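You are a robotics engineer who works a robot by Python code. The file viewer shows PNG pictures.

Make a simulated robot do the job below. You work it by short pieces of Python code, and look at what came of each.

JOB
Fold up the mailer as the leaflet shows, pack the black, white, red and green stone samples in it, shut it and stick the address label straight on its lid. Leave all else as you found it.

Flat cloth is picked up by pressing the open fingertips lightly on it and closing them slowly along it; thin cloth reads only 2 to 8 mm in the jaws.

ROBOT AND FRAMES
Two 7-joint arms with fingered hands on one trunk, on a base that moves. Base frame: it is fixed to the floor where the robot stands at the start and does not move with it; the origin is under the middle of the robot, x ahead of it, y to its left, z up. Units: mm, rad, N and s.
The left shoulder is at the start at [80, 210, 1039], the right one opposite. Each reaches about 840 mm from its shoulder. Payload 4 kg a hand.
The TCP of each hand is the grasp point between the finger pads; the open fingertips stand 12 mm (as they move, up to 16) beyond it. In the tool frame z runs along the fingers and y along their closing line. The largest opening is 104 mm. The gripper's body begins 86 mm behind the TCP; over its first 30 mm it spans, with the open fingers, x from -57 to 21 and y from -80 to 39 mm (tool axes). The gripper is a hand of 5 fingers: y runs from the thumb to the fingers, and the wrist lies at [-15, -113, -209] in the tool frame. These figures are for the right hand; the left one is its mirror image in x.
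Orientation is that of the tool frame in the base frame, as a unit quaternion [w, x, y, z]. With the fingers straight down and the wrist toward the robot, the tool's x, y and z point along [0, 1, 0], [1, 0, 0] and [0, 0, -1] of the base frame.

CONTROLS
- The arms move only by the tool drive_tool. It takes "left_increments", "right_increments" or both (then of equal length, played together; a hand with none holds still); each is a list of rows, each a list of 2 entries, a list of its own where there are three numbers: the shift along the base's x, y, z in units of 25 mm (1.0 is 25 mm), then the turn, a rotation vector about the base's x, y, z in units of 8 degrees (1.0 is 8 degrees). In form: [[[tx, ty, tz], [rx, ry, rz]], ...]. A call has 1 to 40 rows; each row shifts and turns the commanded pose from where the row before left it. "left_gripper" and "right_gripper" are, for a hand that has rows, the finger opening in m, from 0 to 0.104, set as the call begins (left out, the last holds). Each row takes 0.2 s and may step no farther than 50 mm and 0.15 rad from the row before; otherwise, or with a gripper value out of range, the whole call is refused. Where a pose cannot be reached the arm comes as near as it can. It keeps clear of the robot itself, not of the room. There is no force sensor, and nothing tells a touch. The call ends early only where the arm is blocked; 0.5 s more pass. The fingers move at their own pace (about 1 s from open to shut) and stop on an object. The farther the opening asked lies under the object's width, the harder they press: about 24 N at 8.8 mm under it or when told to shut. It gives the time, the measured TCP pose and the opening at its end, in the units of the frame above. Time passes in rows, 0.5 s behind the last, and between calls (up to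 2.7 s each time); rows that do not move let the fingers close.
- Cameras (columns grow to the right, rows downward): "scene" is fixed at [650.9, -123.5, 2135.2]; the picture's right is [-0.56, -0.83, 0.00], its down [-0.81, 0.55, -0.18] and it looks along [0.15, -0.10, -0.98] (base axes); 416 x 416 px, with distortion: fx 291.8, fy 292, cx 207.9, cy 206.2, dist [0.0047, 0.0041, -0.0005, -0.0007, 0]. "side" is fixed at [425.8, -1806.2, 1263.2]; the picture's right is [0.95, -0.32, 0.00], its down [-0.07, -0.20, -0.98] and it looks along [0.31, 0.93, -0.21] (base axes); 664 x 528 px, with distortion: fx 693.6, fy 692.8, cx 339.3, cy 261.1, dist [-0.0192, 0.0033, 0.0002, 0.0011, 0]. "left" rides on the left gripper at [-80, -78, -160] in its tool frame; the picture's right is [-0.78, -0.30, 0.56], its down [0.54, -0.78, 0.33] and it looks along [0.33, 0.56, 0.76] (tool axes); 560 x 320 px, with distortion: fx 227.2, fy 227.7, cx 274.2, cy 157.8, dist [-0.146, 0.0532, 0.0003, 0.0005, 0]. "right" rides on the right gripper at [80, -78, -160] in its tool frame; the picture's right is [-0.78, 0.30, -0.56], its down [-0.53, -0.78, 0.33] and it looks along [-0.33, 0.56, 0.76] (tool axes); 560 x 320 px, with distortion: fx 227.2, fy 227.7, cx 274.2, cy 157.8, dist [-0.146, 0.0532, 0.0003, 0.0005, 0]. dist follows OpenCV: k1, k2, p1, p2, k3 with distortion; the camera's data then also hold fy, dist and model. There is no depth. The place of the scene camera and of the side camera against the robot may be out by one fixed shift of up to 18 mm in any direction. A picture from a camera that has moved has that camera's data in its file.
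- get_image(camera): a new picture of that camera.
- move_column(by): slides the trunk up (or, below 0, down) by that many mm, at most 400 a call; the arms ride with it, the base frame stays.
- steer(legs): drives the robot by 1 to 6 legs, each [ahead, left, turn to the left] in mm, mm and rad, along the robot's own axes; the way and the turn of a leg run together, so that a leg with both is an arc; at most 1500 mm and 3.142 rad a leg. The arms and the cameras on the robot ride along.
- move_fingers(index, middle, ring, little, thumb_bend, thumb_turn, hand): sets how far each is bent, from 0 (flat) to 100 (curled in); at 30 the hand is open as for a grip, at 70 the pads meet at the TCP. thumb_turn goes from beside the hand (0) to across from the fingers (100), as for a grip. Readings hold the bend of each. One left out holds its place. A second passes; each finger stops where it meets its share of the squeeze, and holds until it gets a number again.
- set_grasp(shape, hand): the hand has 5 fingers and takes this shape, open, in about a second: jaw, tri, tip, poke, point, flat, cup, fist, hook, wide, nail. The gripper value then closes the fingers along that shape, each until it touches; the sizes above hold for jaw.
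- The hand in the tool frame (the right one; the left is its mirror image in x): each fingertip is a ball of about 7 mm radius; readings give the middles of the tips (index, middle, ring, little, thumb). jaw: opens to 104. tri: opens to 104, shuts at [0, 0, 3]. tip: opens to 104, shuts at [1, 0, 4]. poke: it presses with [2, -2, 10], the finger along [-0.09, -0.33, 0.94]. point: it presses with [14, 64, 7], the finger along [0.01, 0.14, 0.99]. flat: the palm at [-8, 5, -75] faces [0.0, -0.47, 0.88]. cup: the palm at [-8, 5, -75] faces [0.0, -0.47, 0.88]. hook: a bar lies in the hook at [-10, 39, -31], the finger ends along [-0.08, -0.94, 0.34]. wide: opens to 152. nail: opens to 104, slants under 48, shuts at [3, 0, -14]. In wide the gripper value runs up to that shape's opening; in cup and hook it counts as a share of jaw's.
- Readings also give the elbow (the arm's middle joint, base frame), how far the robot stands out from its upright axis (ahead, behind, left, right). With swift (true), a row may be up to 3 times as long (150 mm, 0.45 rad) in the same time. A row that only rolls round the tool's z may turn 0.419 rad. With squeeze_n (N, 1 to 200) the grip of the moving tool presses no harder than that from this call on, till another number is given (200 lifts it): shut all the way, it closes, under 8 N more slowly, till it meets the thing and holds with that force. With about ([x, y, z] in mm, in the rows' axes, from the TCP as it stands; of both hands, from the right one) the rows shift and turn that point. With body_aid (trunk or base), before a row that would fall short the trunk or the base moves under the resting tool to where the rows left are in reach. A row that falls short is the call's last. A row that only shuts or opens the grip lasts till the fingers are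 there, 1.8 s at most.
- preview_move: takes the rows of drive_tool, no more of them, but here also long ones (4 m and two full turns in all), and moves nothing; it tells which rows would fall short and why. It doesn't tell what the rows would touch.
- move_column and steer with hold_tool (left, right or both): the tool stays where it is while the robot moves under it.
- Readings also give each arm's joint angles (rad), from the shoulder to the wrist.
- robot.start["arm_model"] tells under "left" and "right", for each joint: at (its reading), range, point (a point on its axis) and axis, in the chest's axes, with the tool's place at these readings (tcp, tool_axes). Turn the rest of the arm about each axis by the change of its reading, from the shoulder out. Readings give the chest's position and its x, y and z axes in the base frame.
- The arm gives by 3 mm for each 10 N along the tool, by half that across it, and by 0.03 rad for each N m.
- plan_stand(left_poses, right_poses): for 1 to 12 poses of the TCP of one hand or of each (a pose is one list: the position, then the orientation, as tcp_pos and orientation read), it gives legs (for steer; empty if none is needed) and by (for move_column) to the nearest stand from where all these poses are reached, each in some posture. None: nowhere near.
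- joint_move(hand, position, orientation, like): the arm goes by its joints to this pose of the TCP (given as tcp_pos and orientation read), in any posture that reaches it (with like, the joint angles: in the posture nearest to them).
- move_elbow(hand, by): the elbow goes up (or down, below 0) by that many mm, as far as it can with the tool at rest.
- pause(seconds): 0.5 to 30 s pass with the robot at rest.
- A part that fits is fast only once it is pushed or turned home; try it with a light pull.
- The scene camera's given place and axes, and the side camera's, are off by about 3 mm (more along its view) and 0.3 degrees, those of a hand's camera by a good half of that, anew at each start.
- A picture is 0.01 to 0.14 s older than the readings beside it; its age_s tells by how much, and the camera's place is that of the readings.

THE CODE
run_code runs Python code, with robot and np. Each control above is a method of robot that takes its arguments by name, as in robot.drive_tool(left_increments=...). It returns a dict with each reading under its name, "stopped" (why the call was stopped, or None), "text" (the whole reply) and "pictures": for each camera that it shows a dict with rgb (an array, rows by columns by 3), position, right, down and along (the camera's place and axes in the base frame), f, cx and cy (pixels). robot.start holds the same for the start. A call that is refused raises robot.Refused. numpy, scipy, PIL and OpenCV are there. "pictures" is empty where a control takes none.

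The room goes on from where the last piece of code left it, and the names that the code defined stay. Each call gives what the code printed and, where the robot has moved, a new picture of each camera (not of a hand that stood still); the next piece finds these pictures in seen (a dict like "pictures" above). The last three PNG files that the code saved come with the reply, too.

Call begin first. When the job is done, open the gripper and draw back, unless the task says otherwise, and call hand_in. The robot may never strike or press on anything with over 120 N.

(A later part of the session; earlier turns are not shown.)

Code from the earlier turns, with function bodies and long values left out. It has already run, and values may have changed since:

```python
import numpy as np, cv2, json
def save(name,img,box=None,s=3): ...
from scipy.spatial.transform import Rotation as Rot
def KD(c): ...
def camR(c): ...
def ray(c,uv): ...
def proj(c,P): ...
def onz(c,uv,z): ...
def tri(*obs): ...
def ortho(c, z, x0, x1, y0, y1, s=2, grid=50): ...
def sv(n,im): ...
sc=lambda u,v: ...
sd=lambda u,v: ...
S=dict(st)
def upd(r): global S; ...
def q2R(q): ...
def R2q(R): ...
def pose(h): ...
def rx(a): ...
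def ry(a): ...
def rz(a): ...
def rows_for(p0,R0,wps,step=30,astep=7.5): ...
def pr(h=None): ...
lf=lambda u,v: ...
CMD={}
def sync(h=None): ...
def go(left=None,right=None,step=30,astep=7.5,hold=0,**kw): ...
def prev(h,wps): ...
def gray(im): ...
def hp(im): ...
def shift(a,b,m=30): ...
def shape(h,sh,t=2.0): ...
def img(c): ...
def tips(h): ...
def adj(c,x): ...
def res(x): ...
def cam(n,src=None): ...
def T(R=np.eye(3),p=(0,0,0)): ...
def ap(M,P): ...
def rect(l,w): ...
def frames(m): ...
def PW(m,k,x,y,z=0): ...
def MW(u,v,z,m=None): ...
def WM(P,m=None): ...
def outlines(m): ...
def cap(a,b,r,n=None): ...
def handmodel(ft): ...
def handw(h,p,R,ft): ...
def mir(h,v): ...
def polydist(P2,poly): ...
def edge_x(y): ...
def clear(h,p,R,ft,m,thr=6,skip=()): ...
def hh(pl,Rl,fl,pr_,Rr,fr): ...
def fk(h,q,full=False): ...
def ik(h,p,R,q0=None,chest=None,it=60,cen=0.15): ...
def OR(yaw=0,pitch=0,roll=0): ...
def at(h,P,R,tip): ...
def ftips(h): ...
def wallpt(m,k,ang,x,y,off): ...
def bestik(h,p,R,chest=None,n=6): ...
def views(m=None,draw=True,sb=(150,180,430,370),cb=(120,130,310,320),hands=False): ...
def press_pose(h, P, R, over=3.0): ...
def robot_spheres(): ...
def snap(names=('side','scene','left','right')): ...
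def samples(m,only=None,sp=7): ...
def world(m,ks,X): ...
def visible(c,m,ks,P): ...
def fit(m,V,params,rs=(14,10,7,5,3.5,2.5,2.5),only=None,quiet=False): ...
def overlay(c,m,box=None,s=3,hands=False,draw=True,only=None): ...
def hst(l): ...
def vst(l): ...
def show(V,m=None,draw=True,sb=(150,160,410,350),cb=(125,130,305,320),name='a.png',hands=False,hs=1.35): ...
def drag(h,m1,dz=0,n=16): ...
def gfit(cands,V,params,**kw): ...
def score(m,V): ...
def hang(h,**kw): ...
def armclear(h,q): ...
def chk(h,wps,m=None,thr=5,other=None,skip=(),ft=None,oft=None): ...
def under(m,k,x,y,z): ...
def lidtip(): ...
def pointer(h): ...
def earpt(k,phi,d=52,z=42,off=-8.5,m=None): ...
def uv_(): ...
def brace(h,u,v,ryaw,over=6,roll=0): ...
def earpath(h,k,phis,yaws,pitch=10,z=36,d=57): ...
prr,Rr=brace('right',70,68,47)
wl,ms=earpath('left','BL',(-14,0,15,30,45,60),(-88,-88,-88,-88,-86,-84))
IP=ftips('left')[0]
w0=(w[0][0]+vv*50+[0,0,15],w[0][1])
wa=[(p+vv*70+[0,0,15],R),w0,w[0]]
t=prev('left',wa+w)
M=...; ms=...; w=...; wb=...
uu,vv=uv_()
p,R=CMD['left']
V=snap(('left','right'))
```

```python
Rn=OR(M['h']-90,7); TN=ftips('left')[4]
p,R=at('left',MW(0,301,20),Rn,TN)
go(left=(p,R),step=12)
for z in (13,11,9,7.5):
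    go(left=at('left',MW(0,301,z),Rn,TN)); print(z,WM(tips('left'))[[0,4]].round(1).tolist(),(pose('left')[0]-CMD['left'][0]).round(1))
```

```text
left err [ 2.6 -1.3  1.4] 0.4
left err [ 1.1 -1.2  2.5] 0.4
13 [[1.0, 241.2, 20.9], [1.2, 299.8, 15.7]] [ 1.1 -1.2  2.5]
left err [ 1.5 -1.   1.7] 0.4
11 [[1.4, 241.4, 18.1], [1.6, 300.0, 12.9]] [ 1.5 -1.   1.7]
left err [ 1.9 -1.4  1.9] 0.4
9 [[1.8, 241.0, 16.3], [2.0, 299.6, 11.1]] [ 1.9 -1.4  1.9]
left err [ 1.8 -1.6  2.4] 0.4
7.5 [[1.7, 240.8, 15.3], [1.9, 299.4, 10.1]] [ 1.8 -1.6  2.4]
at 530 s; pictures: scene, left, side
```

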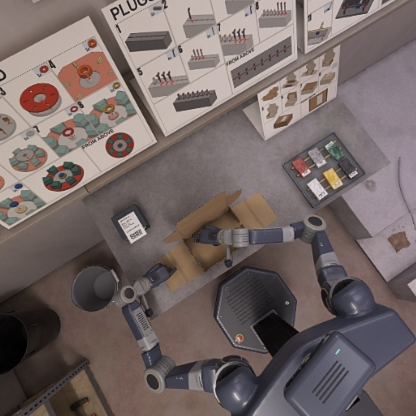

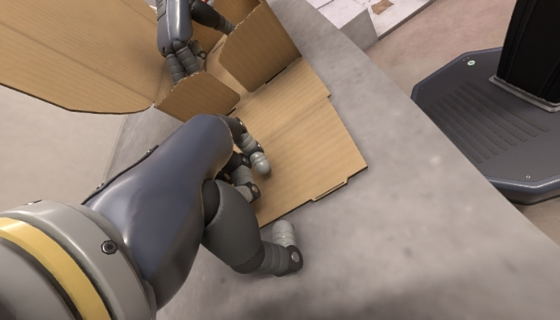

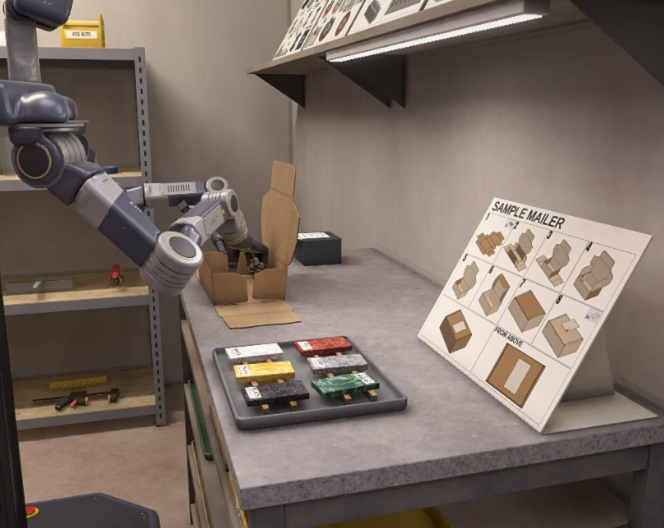

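```python
Rn=OR(M['h']-90,14)
for z in (7,5,3.5,2):
    go(left=at('left',MW(0,301,z),Rn,TN)); print(z,WM(tips('left'))[[0,4]].round(1).tolist(),S['left_fingertips'][4])
for v in (293,289,285,281):
    go(left=at('left',MW(0,v,2.5),Rn,TN),step=2); print(v,WM(tips('left'))[[0,4]].round(1).tolist(),S['left_fingertips'][4])
V=snap(); M=gfit([M],V,['x','y','h','L','L3'],rs=(7,5,3.5,2.5)); save('a.png',V['left']['rgb'],(200,120,390,300),4)
```

```text
left err [ 2.8 -0.7  1. ] 0.3
7 [[2.7, 242.9, 20.6], [2.9, 300.3, 7.9]] [-0.9, -30.0, -15.1]
left err [2.4 0.2 2.5] 0.3
5 [[2.4, 243.7, 20.1], [2.6, 301.2, 7.5]] [-0.9, -30.0, -15.1]
left err [2.2 0.4 3.7] 0.3
3.5 [[2.2, 243.8, 19.7], [2.6, 300.8, 6.6]] [-0.6, -29.6, -14.3]
left err [2.5 0.4 5.4] 0.3
2 [[2.5, 243.8, 19.9], [2.9, 300.8, 6.8]] [-0.6, -29.6, -14.3]
left err [2.6 1.  4.5] 0.6
293 [[2.7, 236.3, 19.3], [2.1, 293.8, 7.8]] [-1.5, -29.8, -15.6]
left err [3.3 2.4 4.4] 0.6
289 [[3.3, 233.7, 19.2], [2.8, 291.2, 7.7]] [-1.5, -29.8, -15.6]
left err [3.3 4.4 4.9] 0.6
285 [[3.4, 231.7, 19.7], [3.3, 290.5, 6.7]] [-0.9, -31.4, -14.4]
left err [2.1 4.  4.6] 0.8
281 [[2.2, 227.2, 19.3], [0.9, 285.7, 7.3]] [-2.0, -30.9, -15.1]
best 0.821 {'x': 704.7, 'y': -212.8, 'h': 0.9, 'L': 3.7, 'L3': -11.7}
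at 539 s; pictures: scene, left, side, a.png
```

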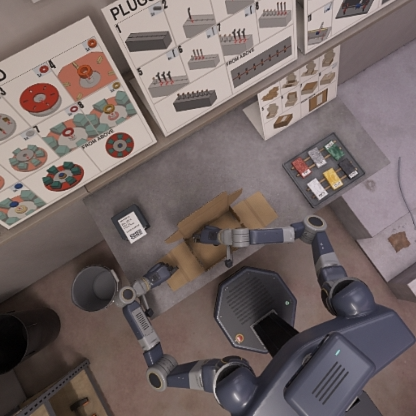

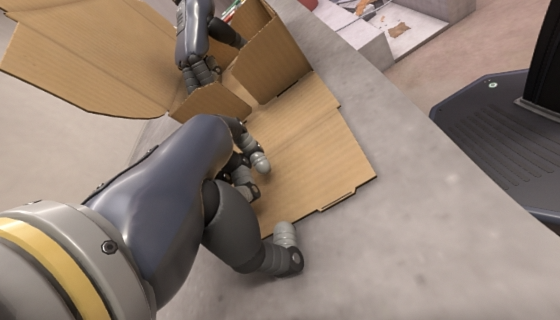

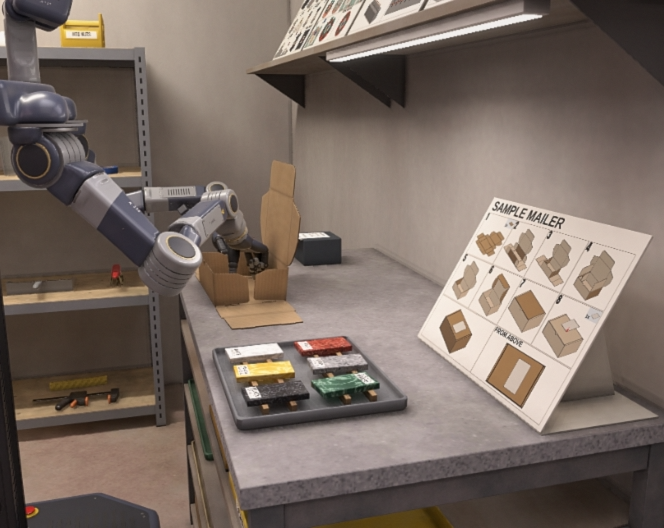

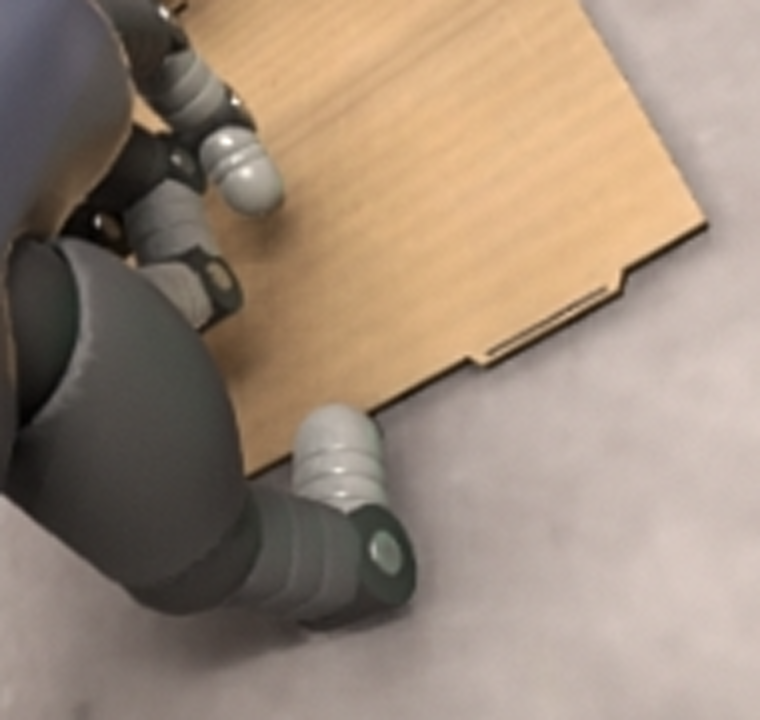

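```python
p,R=CMD['left']; uu,vv=uv_()
go(left=[(p+[0,0,8]+vv*0.5,R),(p+[0,0,20]-vv*0.5,R),(p+[0,0,35]-vv*2.5,R)],step=3); print(WM(tips('left'))[[0,4]])
V=snap(); M=gfit([dict(M,L=a,L3=0) for a in (0,10)],V,['x','y','h','L'],rs=(7,5,3.5,2.5)); save('a.png',V['left']['rgb'],(200,100,420,300),4)
```

```text
left err [2.2 1.5 1.5] 0.3
[[  4.2 226.6  51.5]
 [  4.7 284.3  39.8]]
best 0.828 {'x': 704.5, 'y': -215.9, 'h': 0.6, 'L': 10.8}
at 545 s; pictures: scene, left, side, a.png
```

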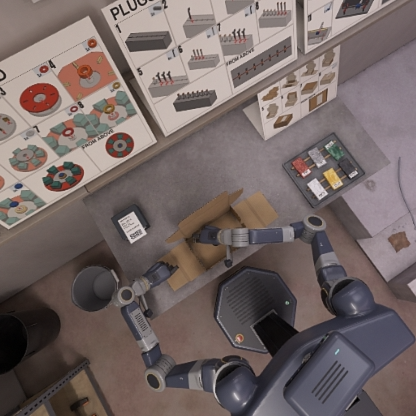

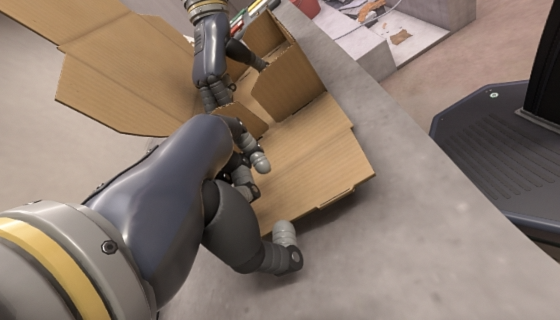

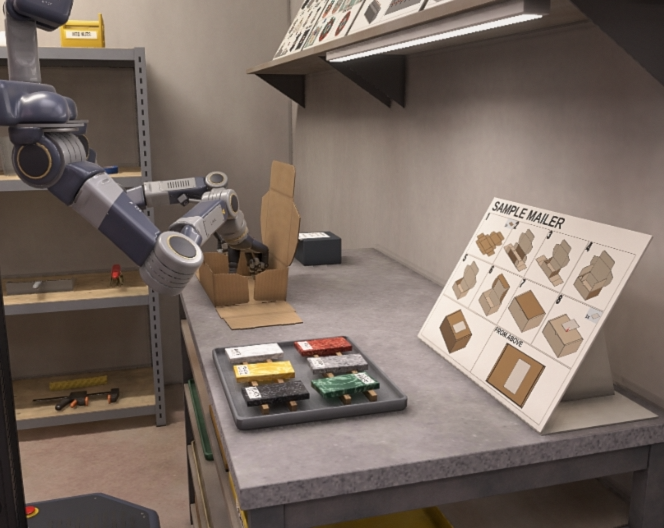

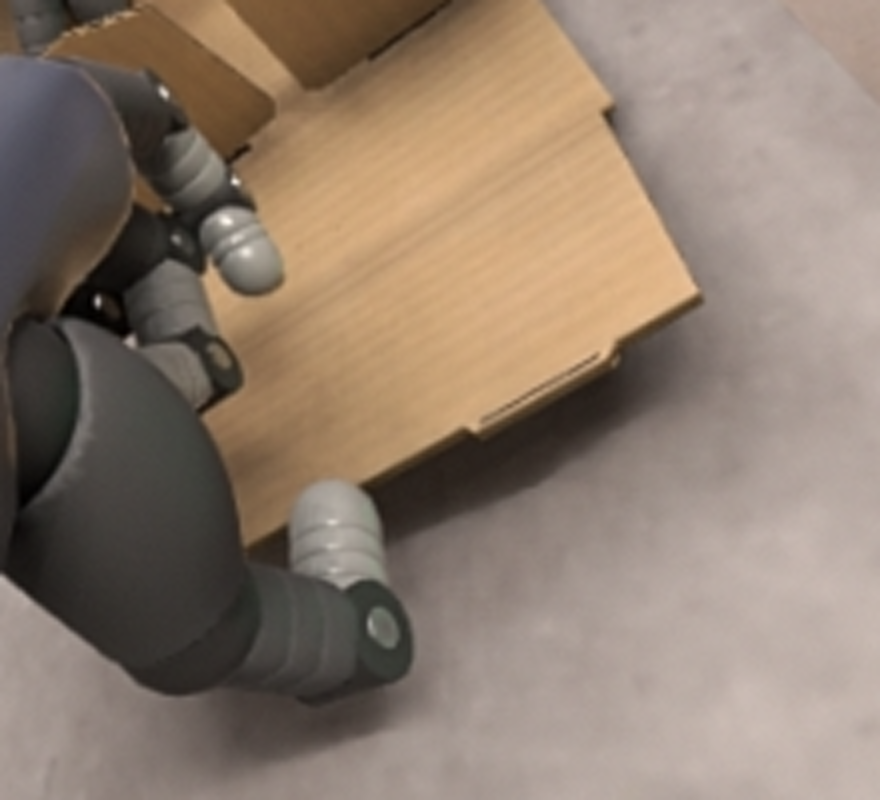

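```python
def swing(h,k,dang,tip,frac=0.8,dr=-2,n=None):
    """turn the tool point `tip` about the hinge of panel k"""
    F=frames(M)[k]; o=F[:3,3]; ax=-F[:3,1]; p,R=CMD[h]; t=mir(h,tip); P=p+R@t; w=[]; n=n or int(abs(dang)/2.2)+1
    c=o+ax*((P-o)@ax); r=P-c; L=np.linalg.norm(r)
    for s in np.linspace(0,1,n+1)[1:]:
        Q=Rot.from_rotvec(ax*dang*s,degrees=True).as_matrix(); Q2=Rot.from_rotvec(ax*dang*s*frac,degrees=True).as_matrix()
        Pn=c+Q@r*(L+dr*s)/L; w.append((Pn-Q2@R@t,Q2@R,1))
    return w
TN=ftips('left')[4]
w=swing('left','L',44,TN,dr=-3); chk('left',[w[9],w[-1]],[dict(M,L=33),dict(M,L=55)],thr=3)
go(left=w); upd(robot.pause(seconds=1))
V=snap(); M=gfit([dict(M,L=a,L3=0) for a in (10,25,50)],V,['x','y','h','L','L3','B','F','BL','FL'],rs=(14,10,7,5,3.5,2.5)); show(V,sb=(150,130,350,350))
```

```text
0 [704.  16. 927.] ik 0.0 0.52 arm 205 hh 95 {'L3:thumb': -2.8}
1 [705. -25. 964.] ik 0.0 0.51 arm 255 hh 58 {'L3:thumb': -2.3}
left err [ 2.8 -1.8  1.5] 0.3
best 0.838 {'x': 704.2, 'y': -216.3, 'h': 0.8, 'L': 1.8, 'L3': 2.7, 'B': 84.3, 'F': 89.6, 'BL': 87.7, 'FL': 90.9}
at 553 s; pictures: scene, left, side, a.png
```

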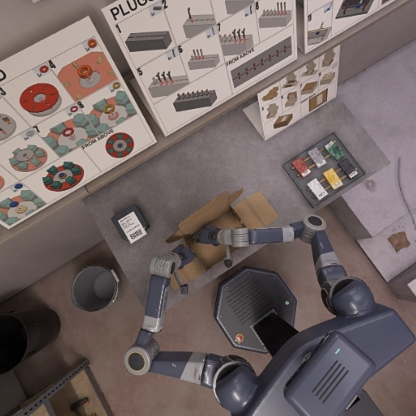

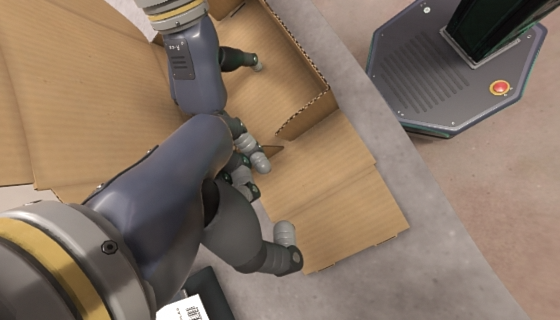

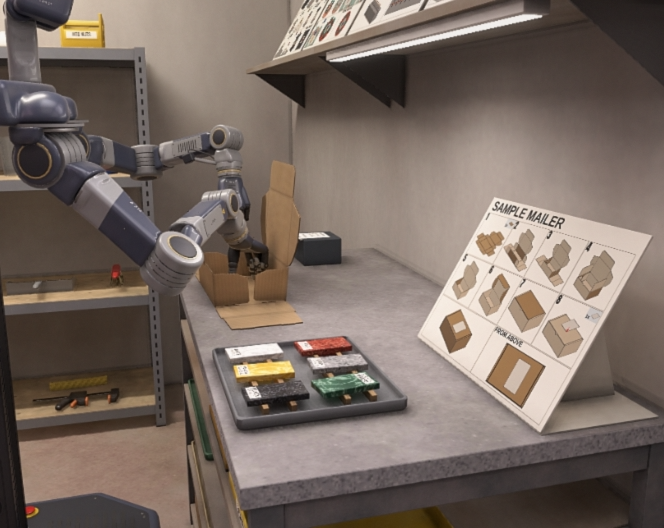

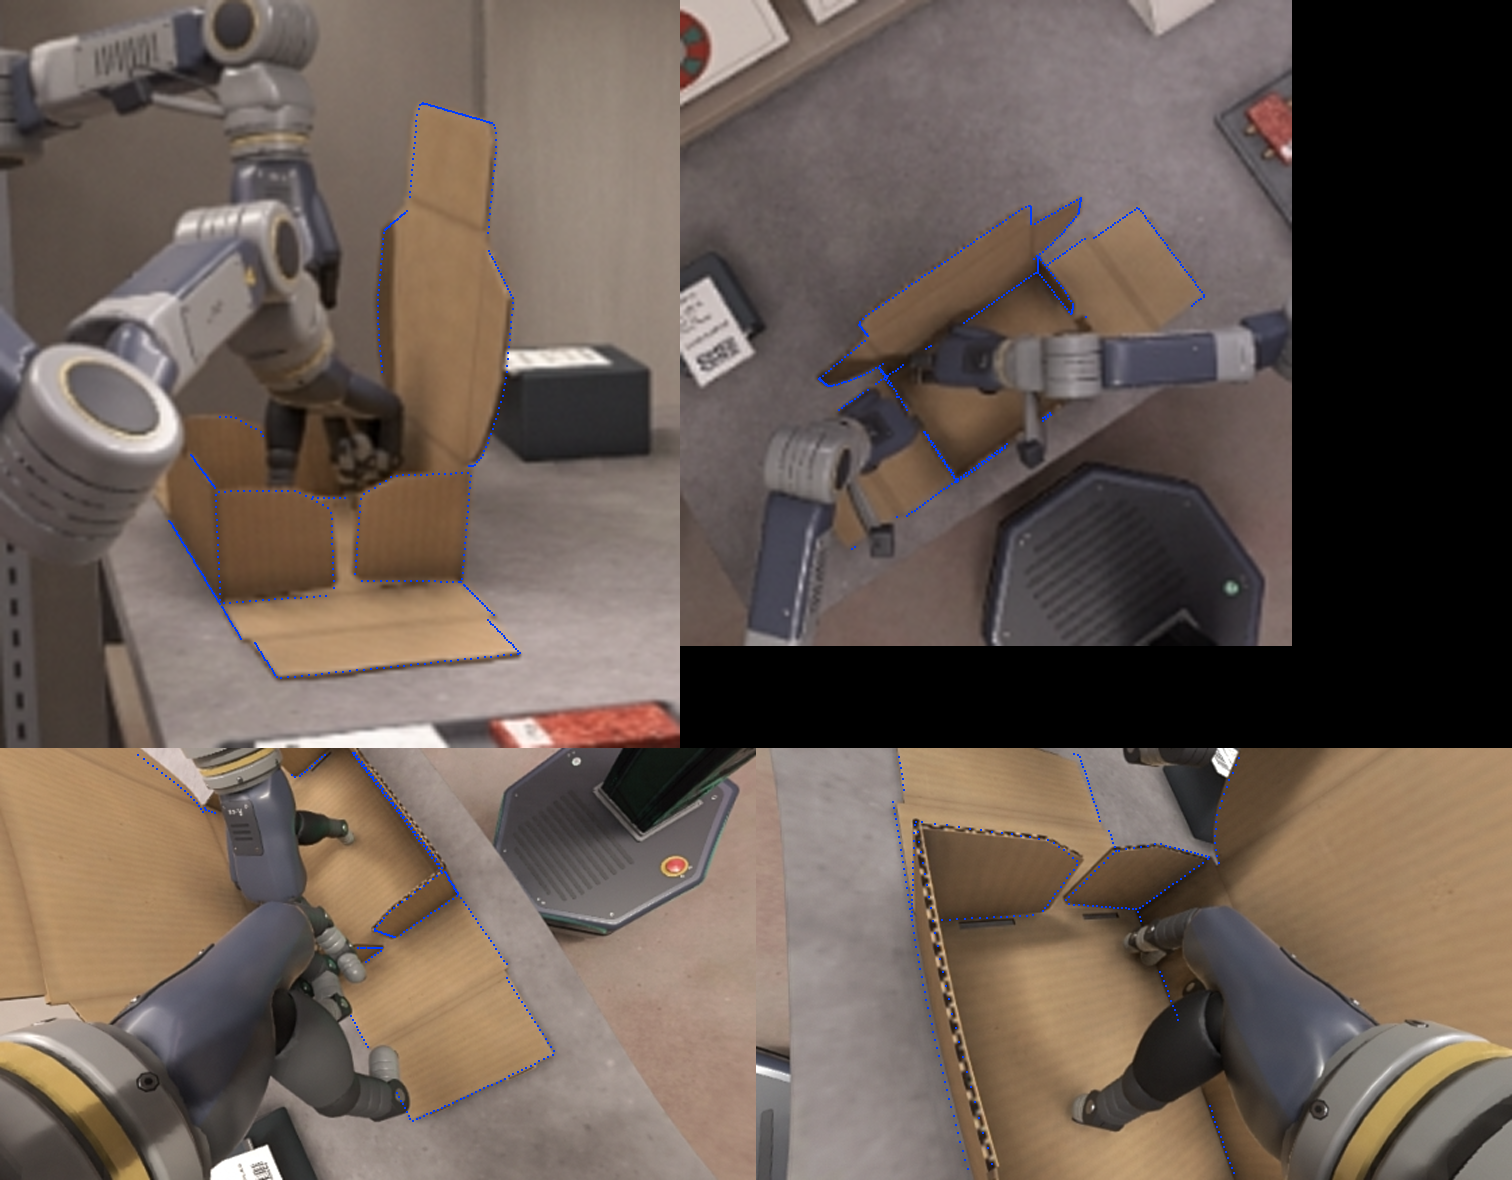

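```python
uu,vv=uv_(); Rn=OR(M['h']-90,14)
go(left=[at('left',MW(0,300,110),Rn,TN),at('left',MW(0,305,30),Rn,TN)],step=20)
go(left=at('left',MW(-2,303,5),Rn,TN),step=6); print(WM(tips('left'))[[0,4]])
V=snap(); M=gfit([M],V,['x','y','h','L','L3'],rs=(7,5,3.5,2.5)); print(WM(PW(M,'L3',76,0))); sv('a.png',overlay(V['left'],M,(200,100,420,300),4))
```

```text
left err [ 0.5 -1.4  0.4] 0.4
left err [ 2.6 -0.1  2.1] 0.4
[[  0.4 245.1  18.8]
 [  0.1 303.4   5.6]]
best 0.806 {'x': 704.6, 'y': -215.5, 'h': 0.8, 'L': 3.8, 'L3': -7.9}
[ -0.  282.6   1.1]
at 559 s; pictures: scene, left, side, a.png
```

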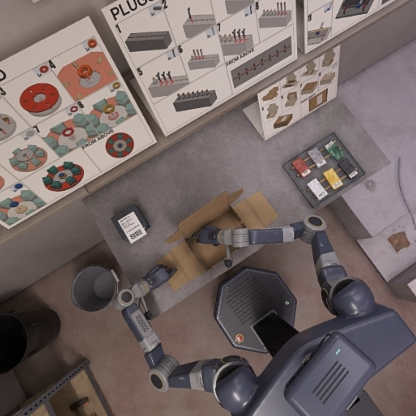

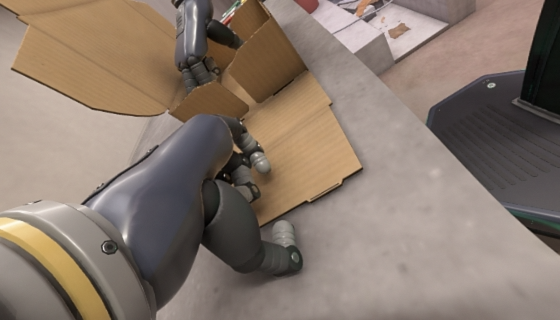

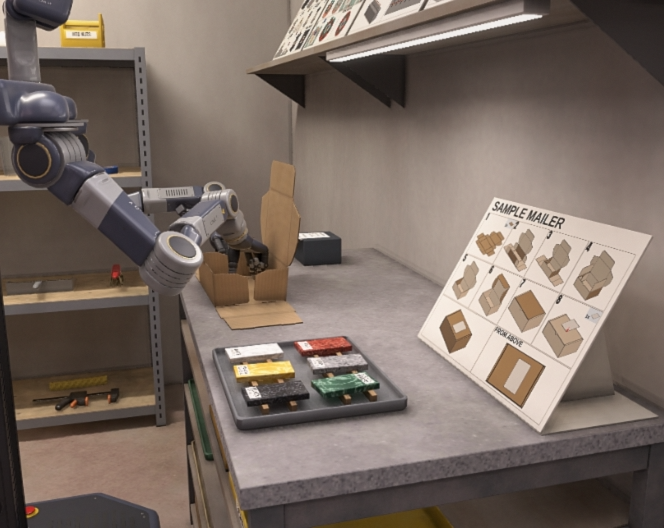

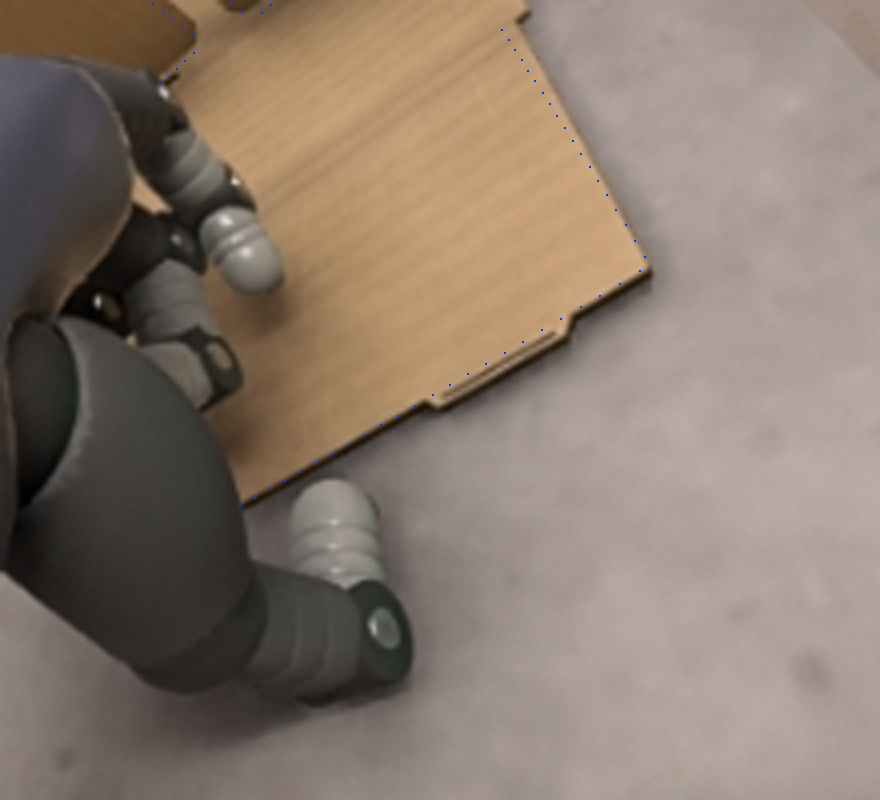

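```python
go(left=at('left',MW(-2,293,4),Rn,TN),step=3)
go(left=at('left',MW(-2,284,4),Rn,TN),step=1.5); print(WM(tips('left'))[[0,4]])
p,R=CMD['left']
go(left=[(p+[0,0,8]-vv*0.5,R),(p+[0,0,16]-vv*1.5,R)],step=3)
TN=ftips('left')[4]
w=swing('left','L',30,TN,dr=-7,frac=0.9); go(left=w); upd(robot.pause(seconds=1)); print(WM(tips('left'))[[0,4]])
V=snap(); M=gfit([dict(M,L=a,L3=0,y=M['y']-5) for a in (5,20,33)],V,['x','y','h','L','L3','B','F','BL','FL'],rs=(14,10,7,5,3.5,2.5)); show({k:V[k] for k in ('left','right')})
```

```text
left err [ 2.2 -0.3  3.5] 0.5
left err [0.9 4.8 4.1] 0.6
[[ -1.  231.   19.7]
 [ -1.6 289.6   7.9]]
left err [0.3 2.6 1.5] 0.4
left err [ 0.7 -0.3  2.5] 0.3
[[ -1.5 188.7  80.1]
 [ -1.9 245.3  95. ]]
best 0.833 {'x': 704.9, 'y': -219.8, 'h': 1.2, 'L': 16.7, 'L3': 37.7, 'B': 84.6, 'F': 89.9, 'BL': 86.1, 'FL': 90.6}
at 571 s; pictures: scene, left, side, a.png
```

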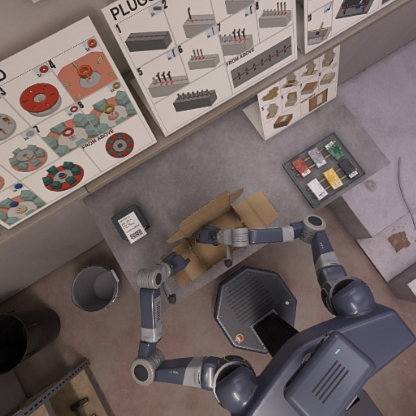

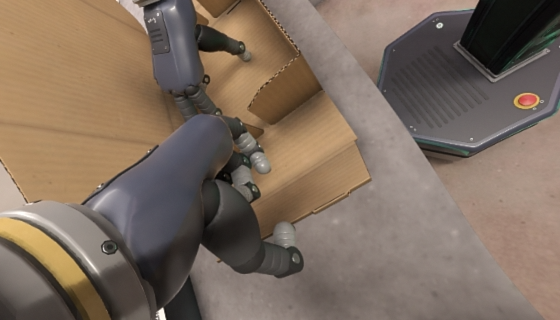

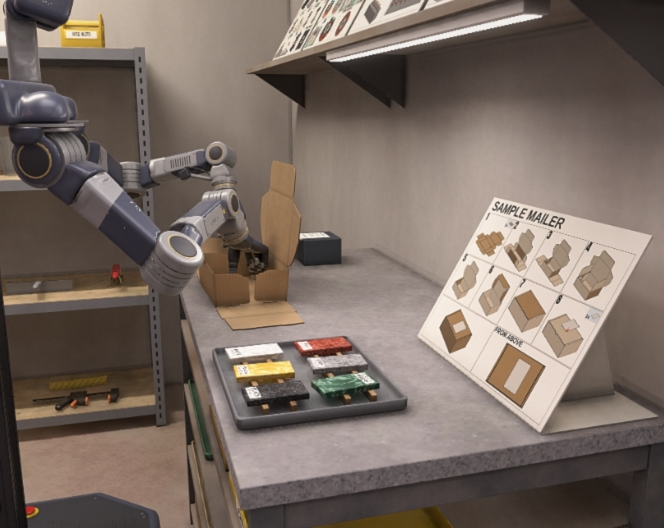

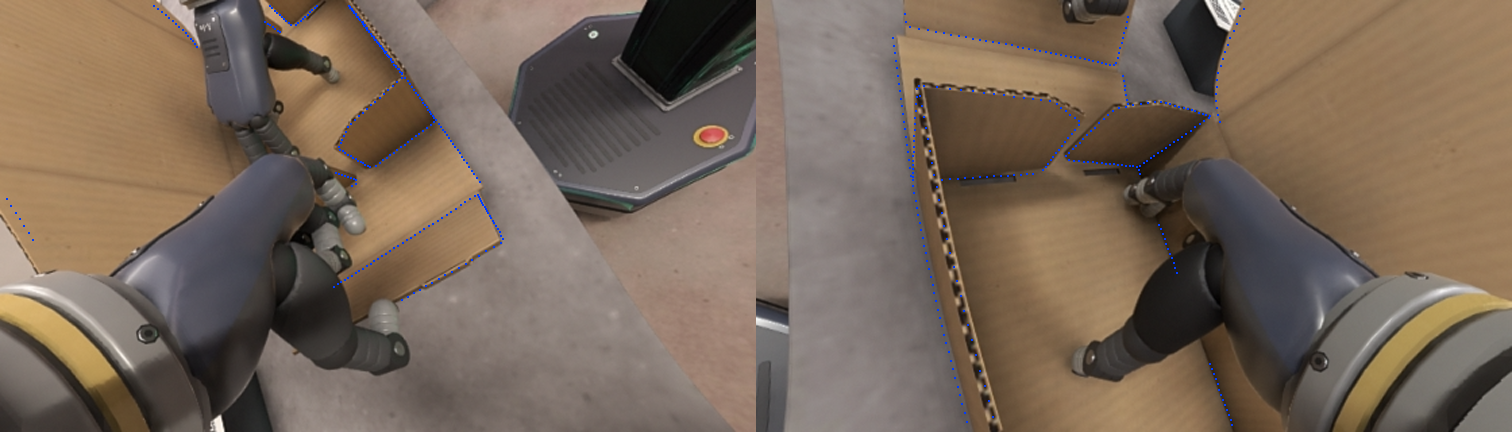

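```python
uu,vv=uv_(); p,R=CMD['left']
go(left=[(p+vv*14-[0,0,8],R),(p+vv*40+[0,0,0],R),(p+vv*60+[0,0,50],R),(MW(0,360,150),OR(-90,15))],step=10)
FL_=shape('left','flat',2.5); print(FL_.tolist())
V=snap(); M=gfit([dict(M,L=a,L3=b) for a,b in ((5,10),(6,20))],V,['x','y','h','L','L3','B','F'],rs=(14,10,7,5,3.5,2.5)); show(V,sb=(150,130,350,350)); print(WM(PW(M,'L3',76,0)),WM(PW(M,'L',78,0)),WM(tips('right'))[[0,1,4]])
```

```text
left err [0.8 0.4 1.2] 0.2
[[-10.9, 92.1, -19.1], [11.0, 105.4, -18.5], [33.1, 97.5, -24.2], [54.8, 75.0, -37.1], [-40.7, 57.5, -46.6]]
best 0.837 {'x': 705.0, 'y': -220.2, 'h': 0.8, 'L': 1.9, 'L3': 8.5, 'B': 85.0, 'F': 89.4}
[ -0.  281.7  17.6] [ -0.  201.    3.6] [[ 54.4  94.6  11.3]
 [ 67.6  82.    9.7]
 [-19.8   2.9  10. ]]
at 582 s; pictures: scene, left, side, a.png
```

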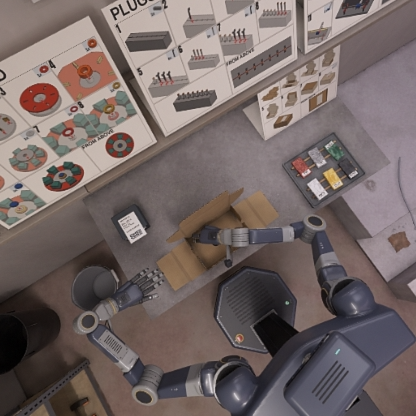

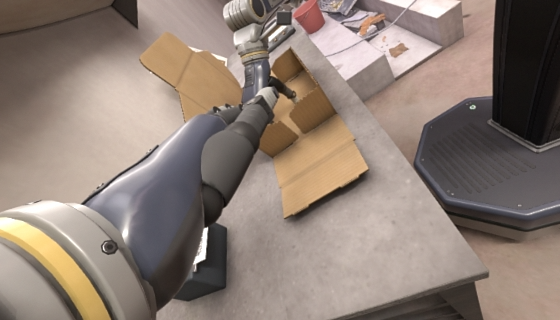

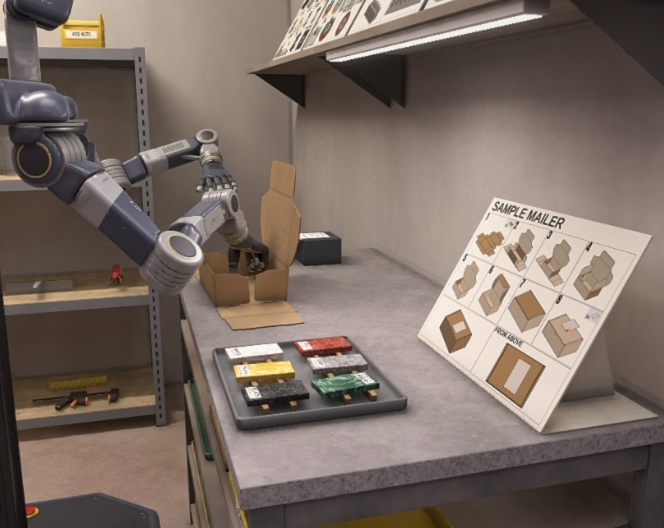

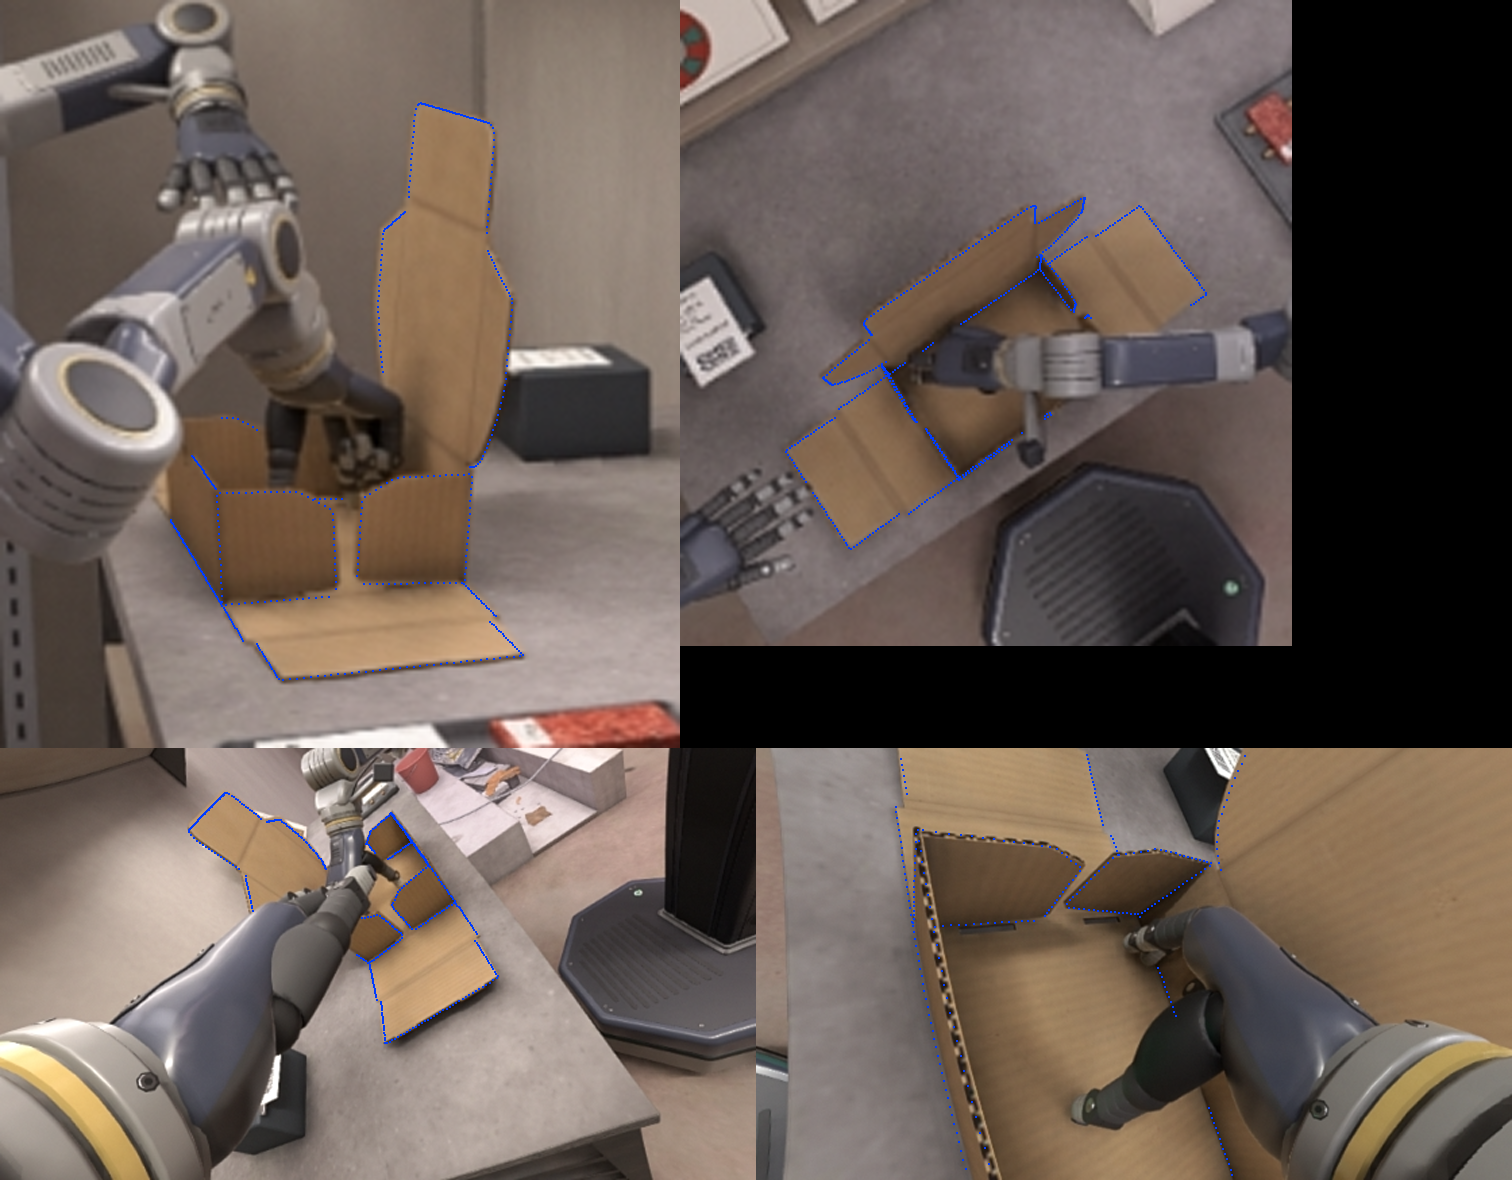

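```python
upd(robot.move_fingers(index=0,middle=0,ring=0,little=0,hand='left')); upd(robot.pause(seconds=1))
MT=ftips('left')[1]; Rf=OR(M['h']-90,26,1)
w=[at('left',MW(-3,305,60),Rf,MT),at('left',MW(-3,300,16),Rf,MT),at('left',MW(-3,298,7.5),Rf,MT),at('left',MW(-3,268,7.5),Rf,MT),at('left',MW(-3,250,14),Rf,MT),at('left',MW(-3,232,24),Rf,MT)]
chk('left',w[2:],thr=3); print(prev('left',w))
go(left=w[:2],step=20); go(left=w[2:3],step=4); print(WM(tips('left')))
go(left=w[3:],step=4)
V=snap(); M=gfit([dict(M,L=a,L3=b) for a,b in ((2,8),(10,20),(15,10))],V,['x','y','h','L','L3'],rs=(14,10,7,5,3.5,2.5)); show(V,sb=(150,130,350,350))
```

```text
0 [687. 164. 795.] ik 0.0 0.16 arm 33 hh 199 {'table:index': 2.2, 'table:middle': 0.5, 'table:ring': 2.5, 'table:thumb_p': -0.0, 'table:thumb': 2.9}
1 [687. 134. 795.] ik 0.0 0.22 arm 33 hh 170 {'L3:index': -2.6, 'L3:middle_m': -1.3, 'L3:middle': -1.1, 'L3:ring': -2.0, 'table:index': 2.2, 'table:middle': 0.5, 'table:ring': 2.5, 'table:thumb_p': -0.0, 'table:thumb': 2.9}
2 [688. 116. 802.] ik 0.0 0.26 arm 40 hh 153 {'L3:index_m': 0.6, 'L3:index': -6.2, 'L3:middle_m': -6.0, 'L3:middle': -5.8, 'L3:ring_m': -2.8, 'L3:ring': -5.6, 'L3:little': -5.6}
3 [688.  98. 812.] ik 0.0 0.29 arm 50 hh 136 {'L3:thumb': 2.3}
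every row is in reach
left fingertips at the last pose, as now bent (base frame): [[676.0, 21.0, 878.0], [699.0, 10.0, 877.0], [721.0, 19.0, 879.0], [742.0, 45.0, 880.0], [646.0, 66.0, 880.0]]
left err [-0.2 -1.   1.9] 0.5
left err [ 0.5 -1.7  2.1] 0.5
[[-25.6 307.   10.8]
 [ -2.6 295.8   8.9]
 [ 19.5 305.4  11. ]
 [ 41.2 329.8  12.6]
 [-54.3 351.2  12.8]]
left err [-0.5 -1.1  2.4] 0.5
best 0.854 {'x': 705.4, 'y': -219.9, 'h': 0.9, 'L': 16.1, 'L3': 14.1}
at 595 s; pictures: scene, left, side, a.png
```

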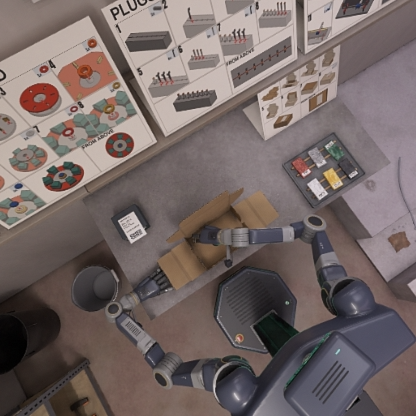

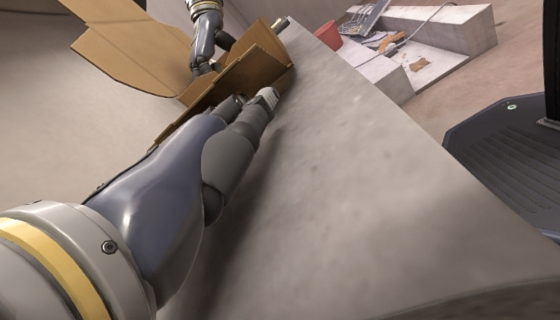

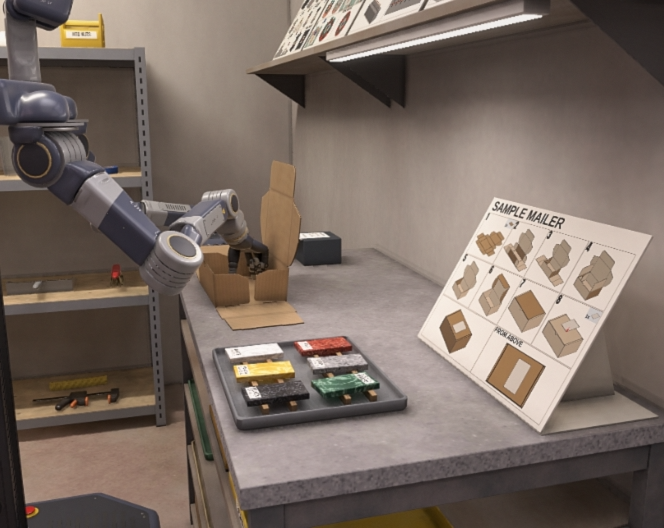

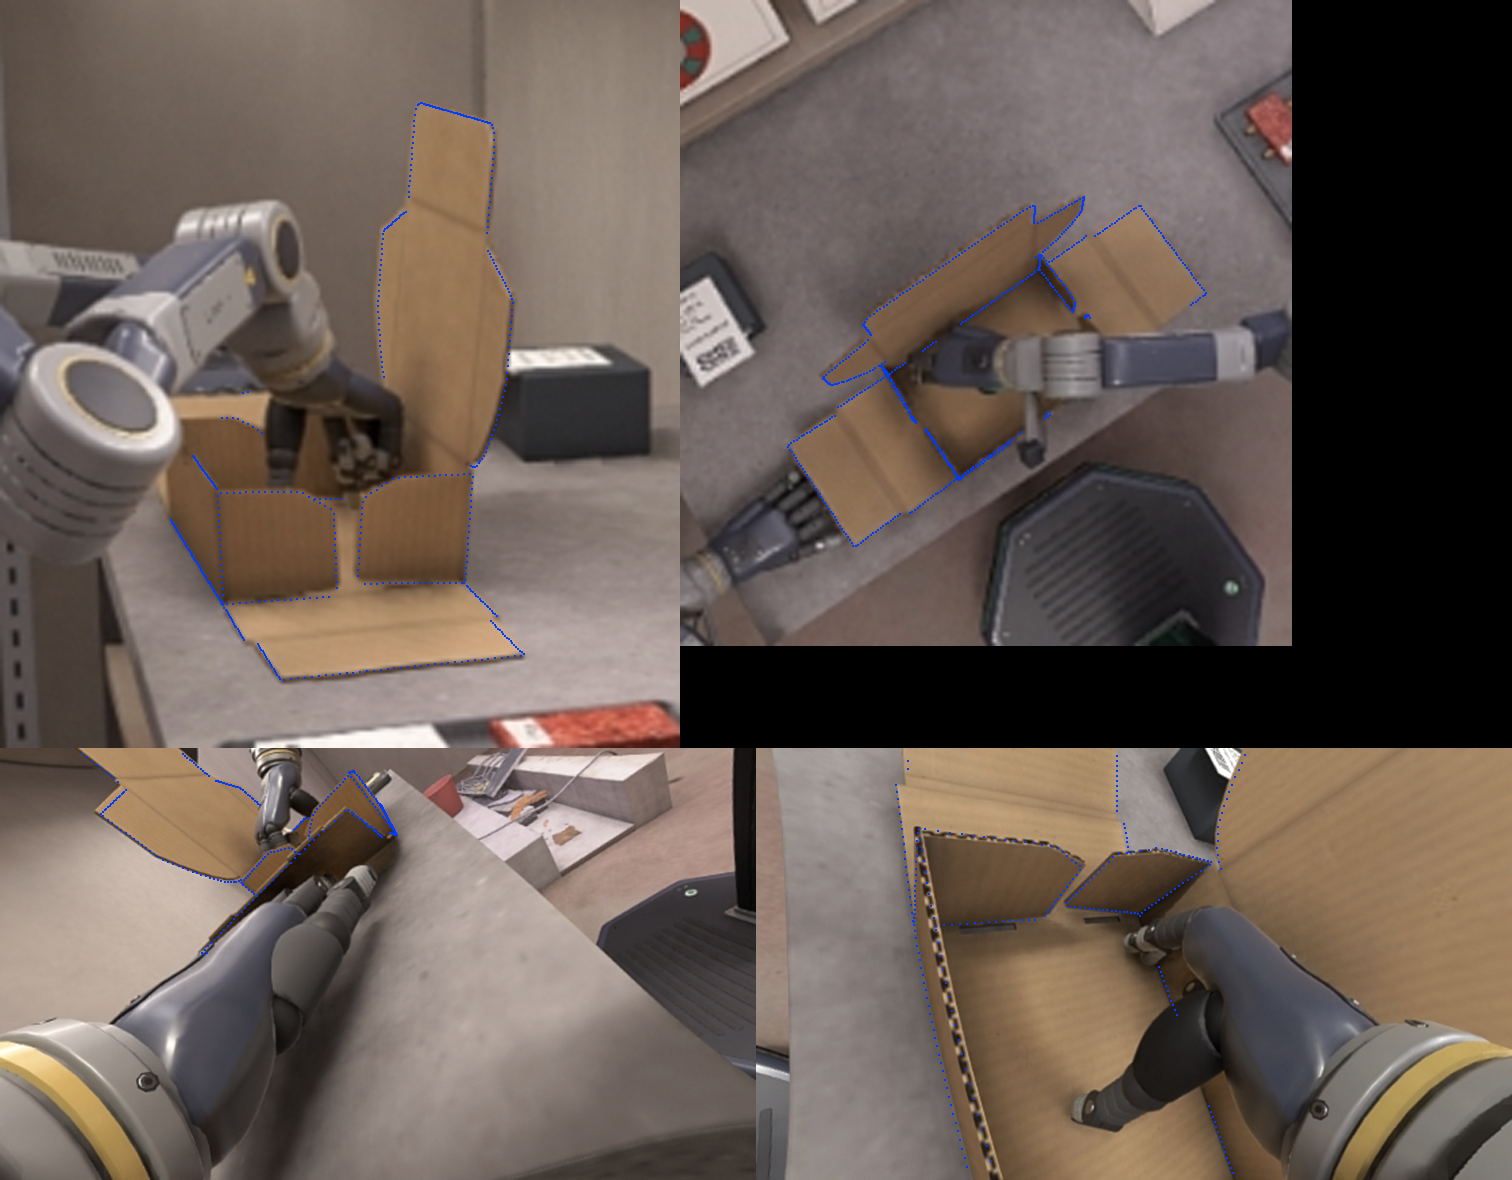

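```python
MT=ftips('left')[1]
w=[at('left',PW(dict(M,L=21,L3=13),'L3',12,3,-9),Rf,MT)]
for a,x in ((28,76),(38,69),(50,65),(62,63),(74,62),(84,62),(90,62)):
    w.append(at('left',PW(dict(M,L=a),'L',x,3,-9),Rf,MT))
go(left=w,step=5); upd(robot.pause(seconds=1))
V=snap(); M=gfit([dict(M,L=a,L3=10) for a in (82,89)],V,['x','y','h','L','L3','B','F'],rs=(14,10,7,5,3.5,2.5)); show(V,sb=(150,130,350,350)); print(WM(tips('left'))[:3])
```

```text
left err [-1.3 -2.6  5.2] 0.7
best 0.833 {'x': 706.1, 'y': -222.1, 'h': 1.5, 'L': 90.2, 'L3': 15.2, 'B': 85.6, 'F': 89.9}
[[-22.7 144.3  71.8]
 [ -0.5 129.8  79.6]
 [ 21.8 142.5  71.4]]
at 605 s; pictures: scene, left, side, a.png
```

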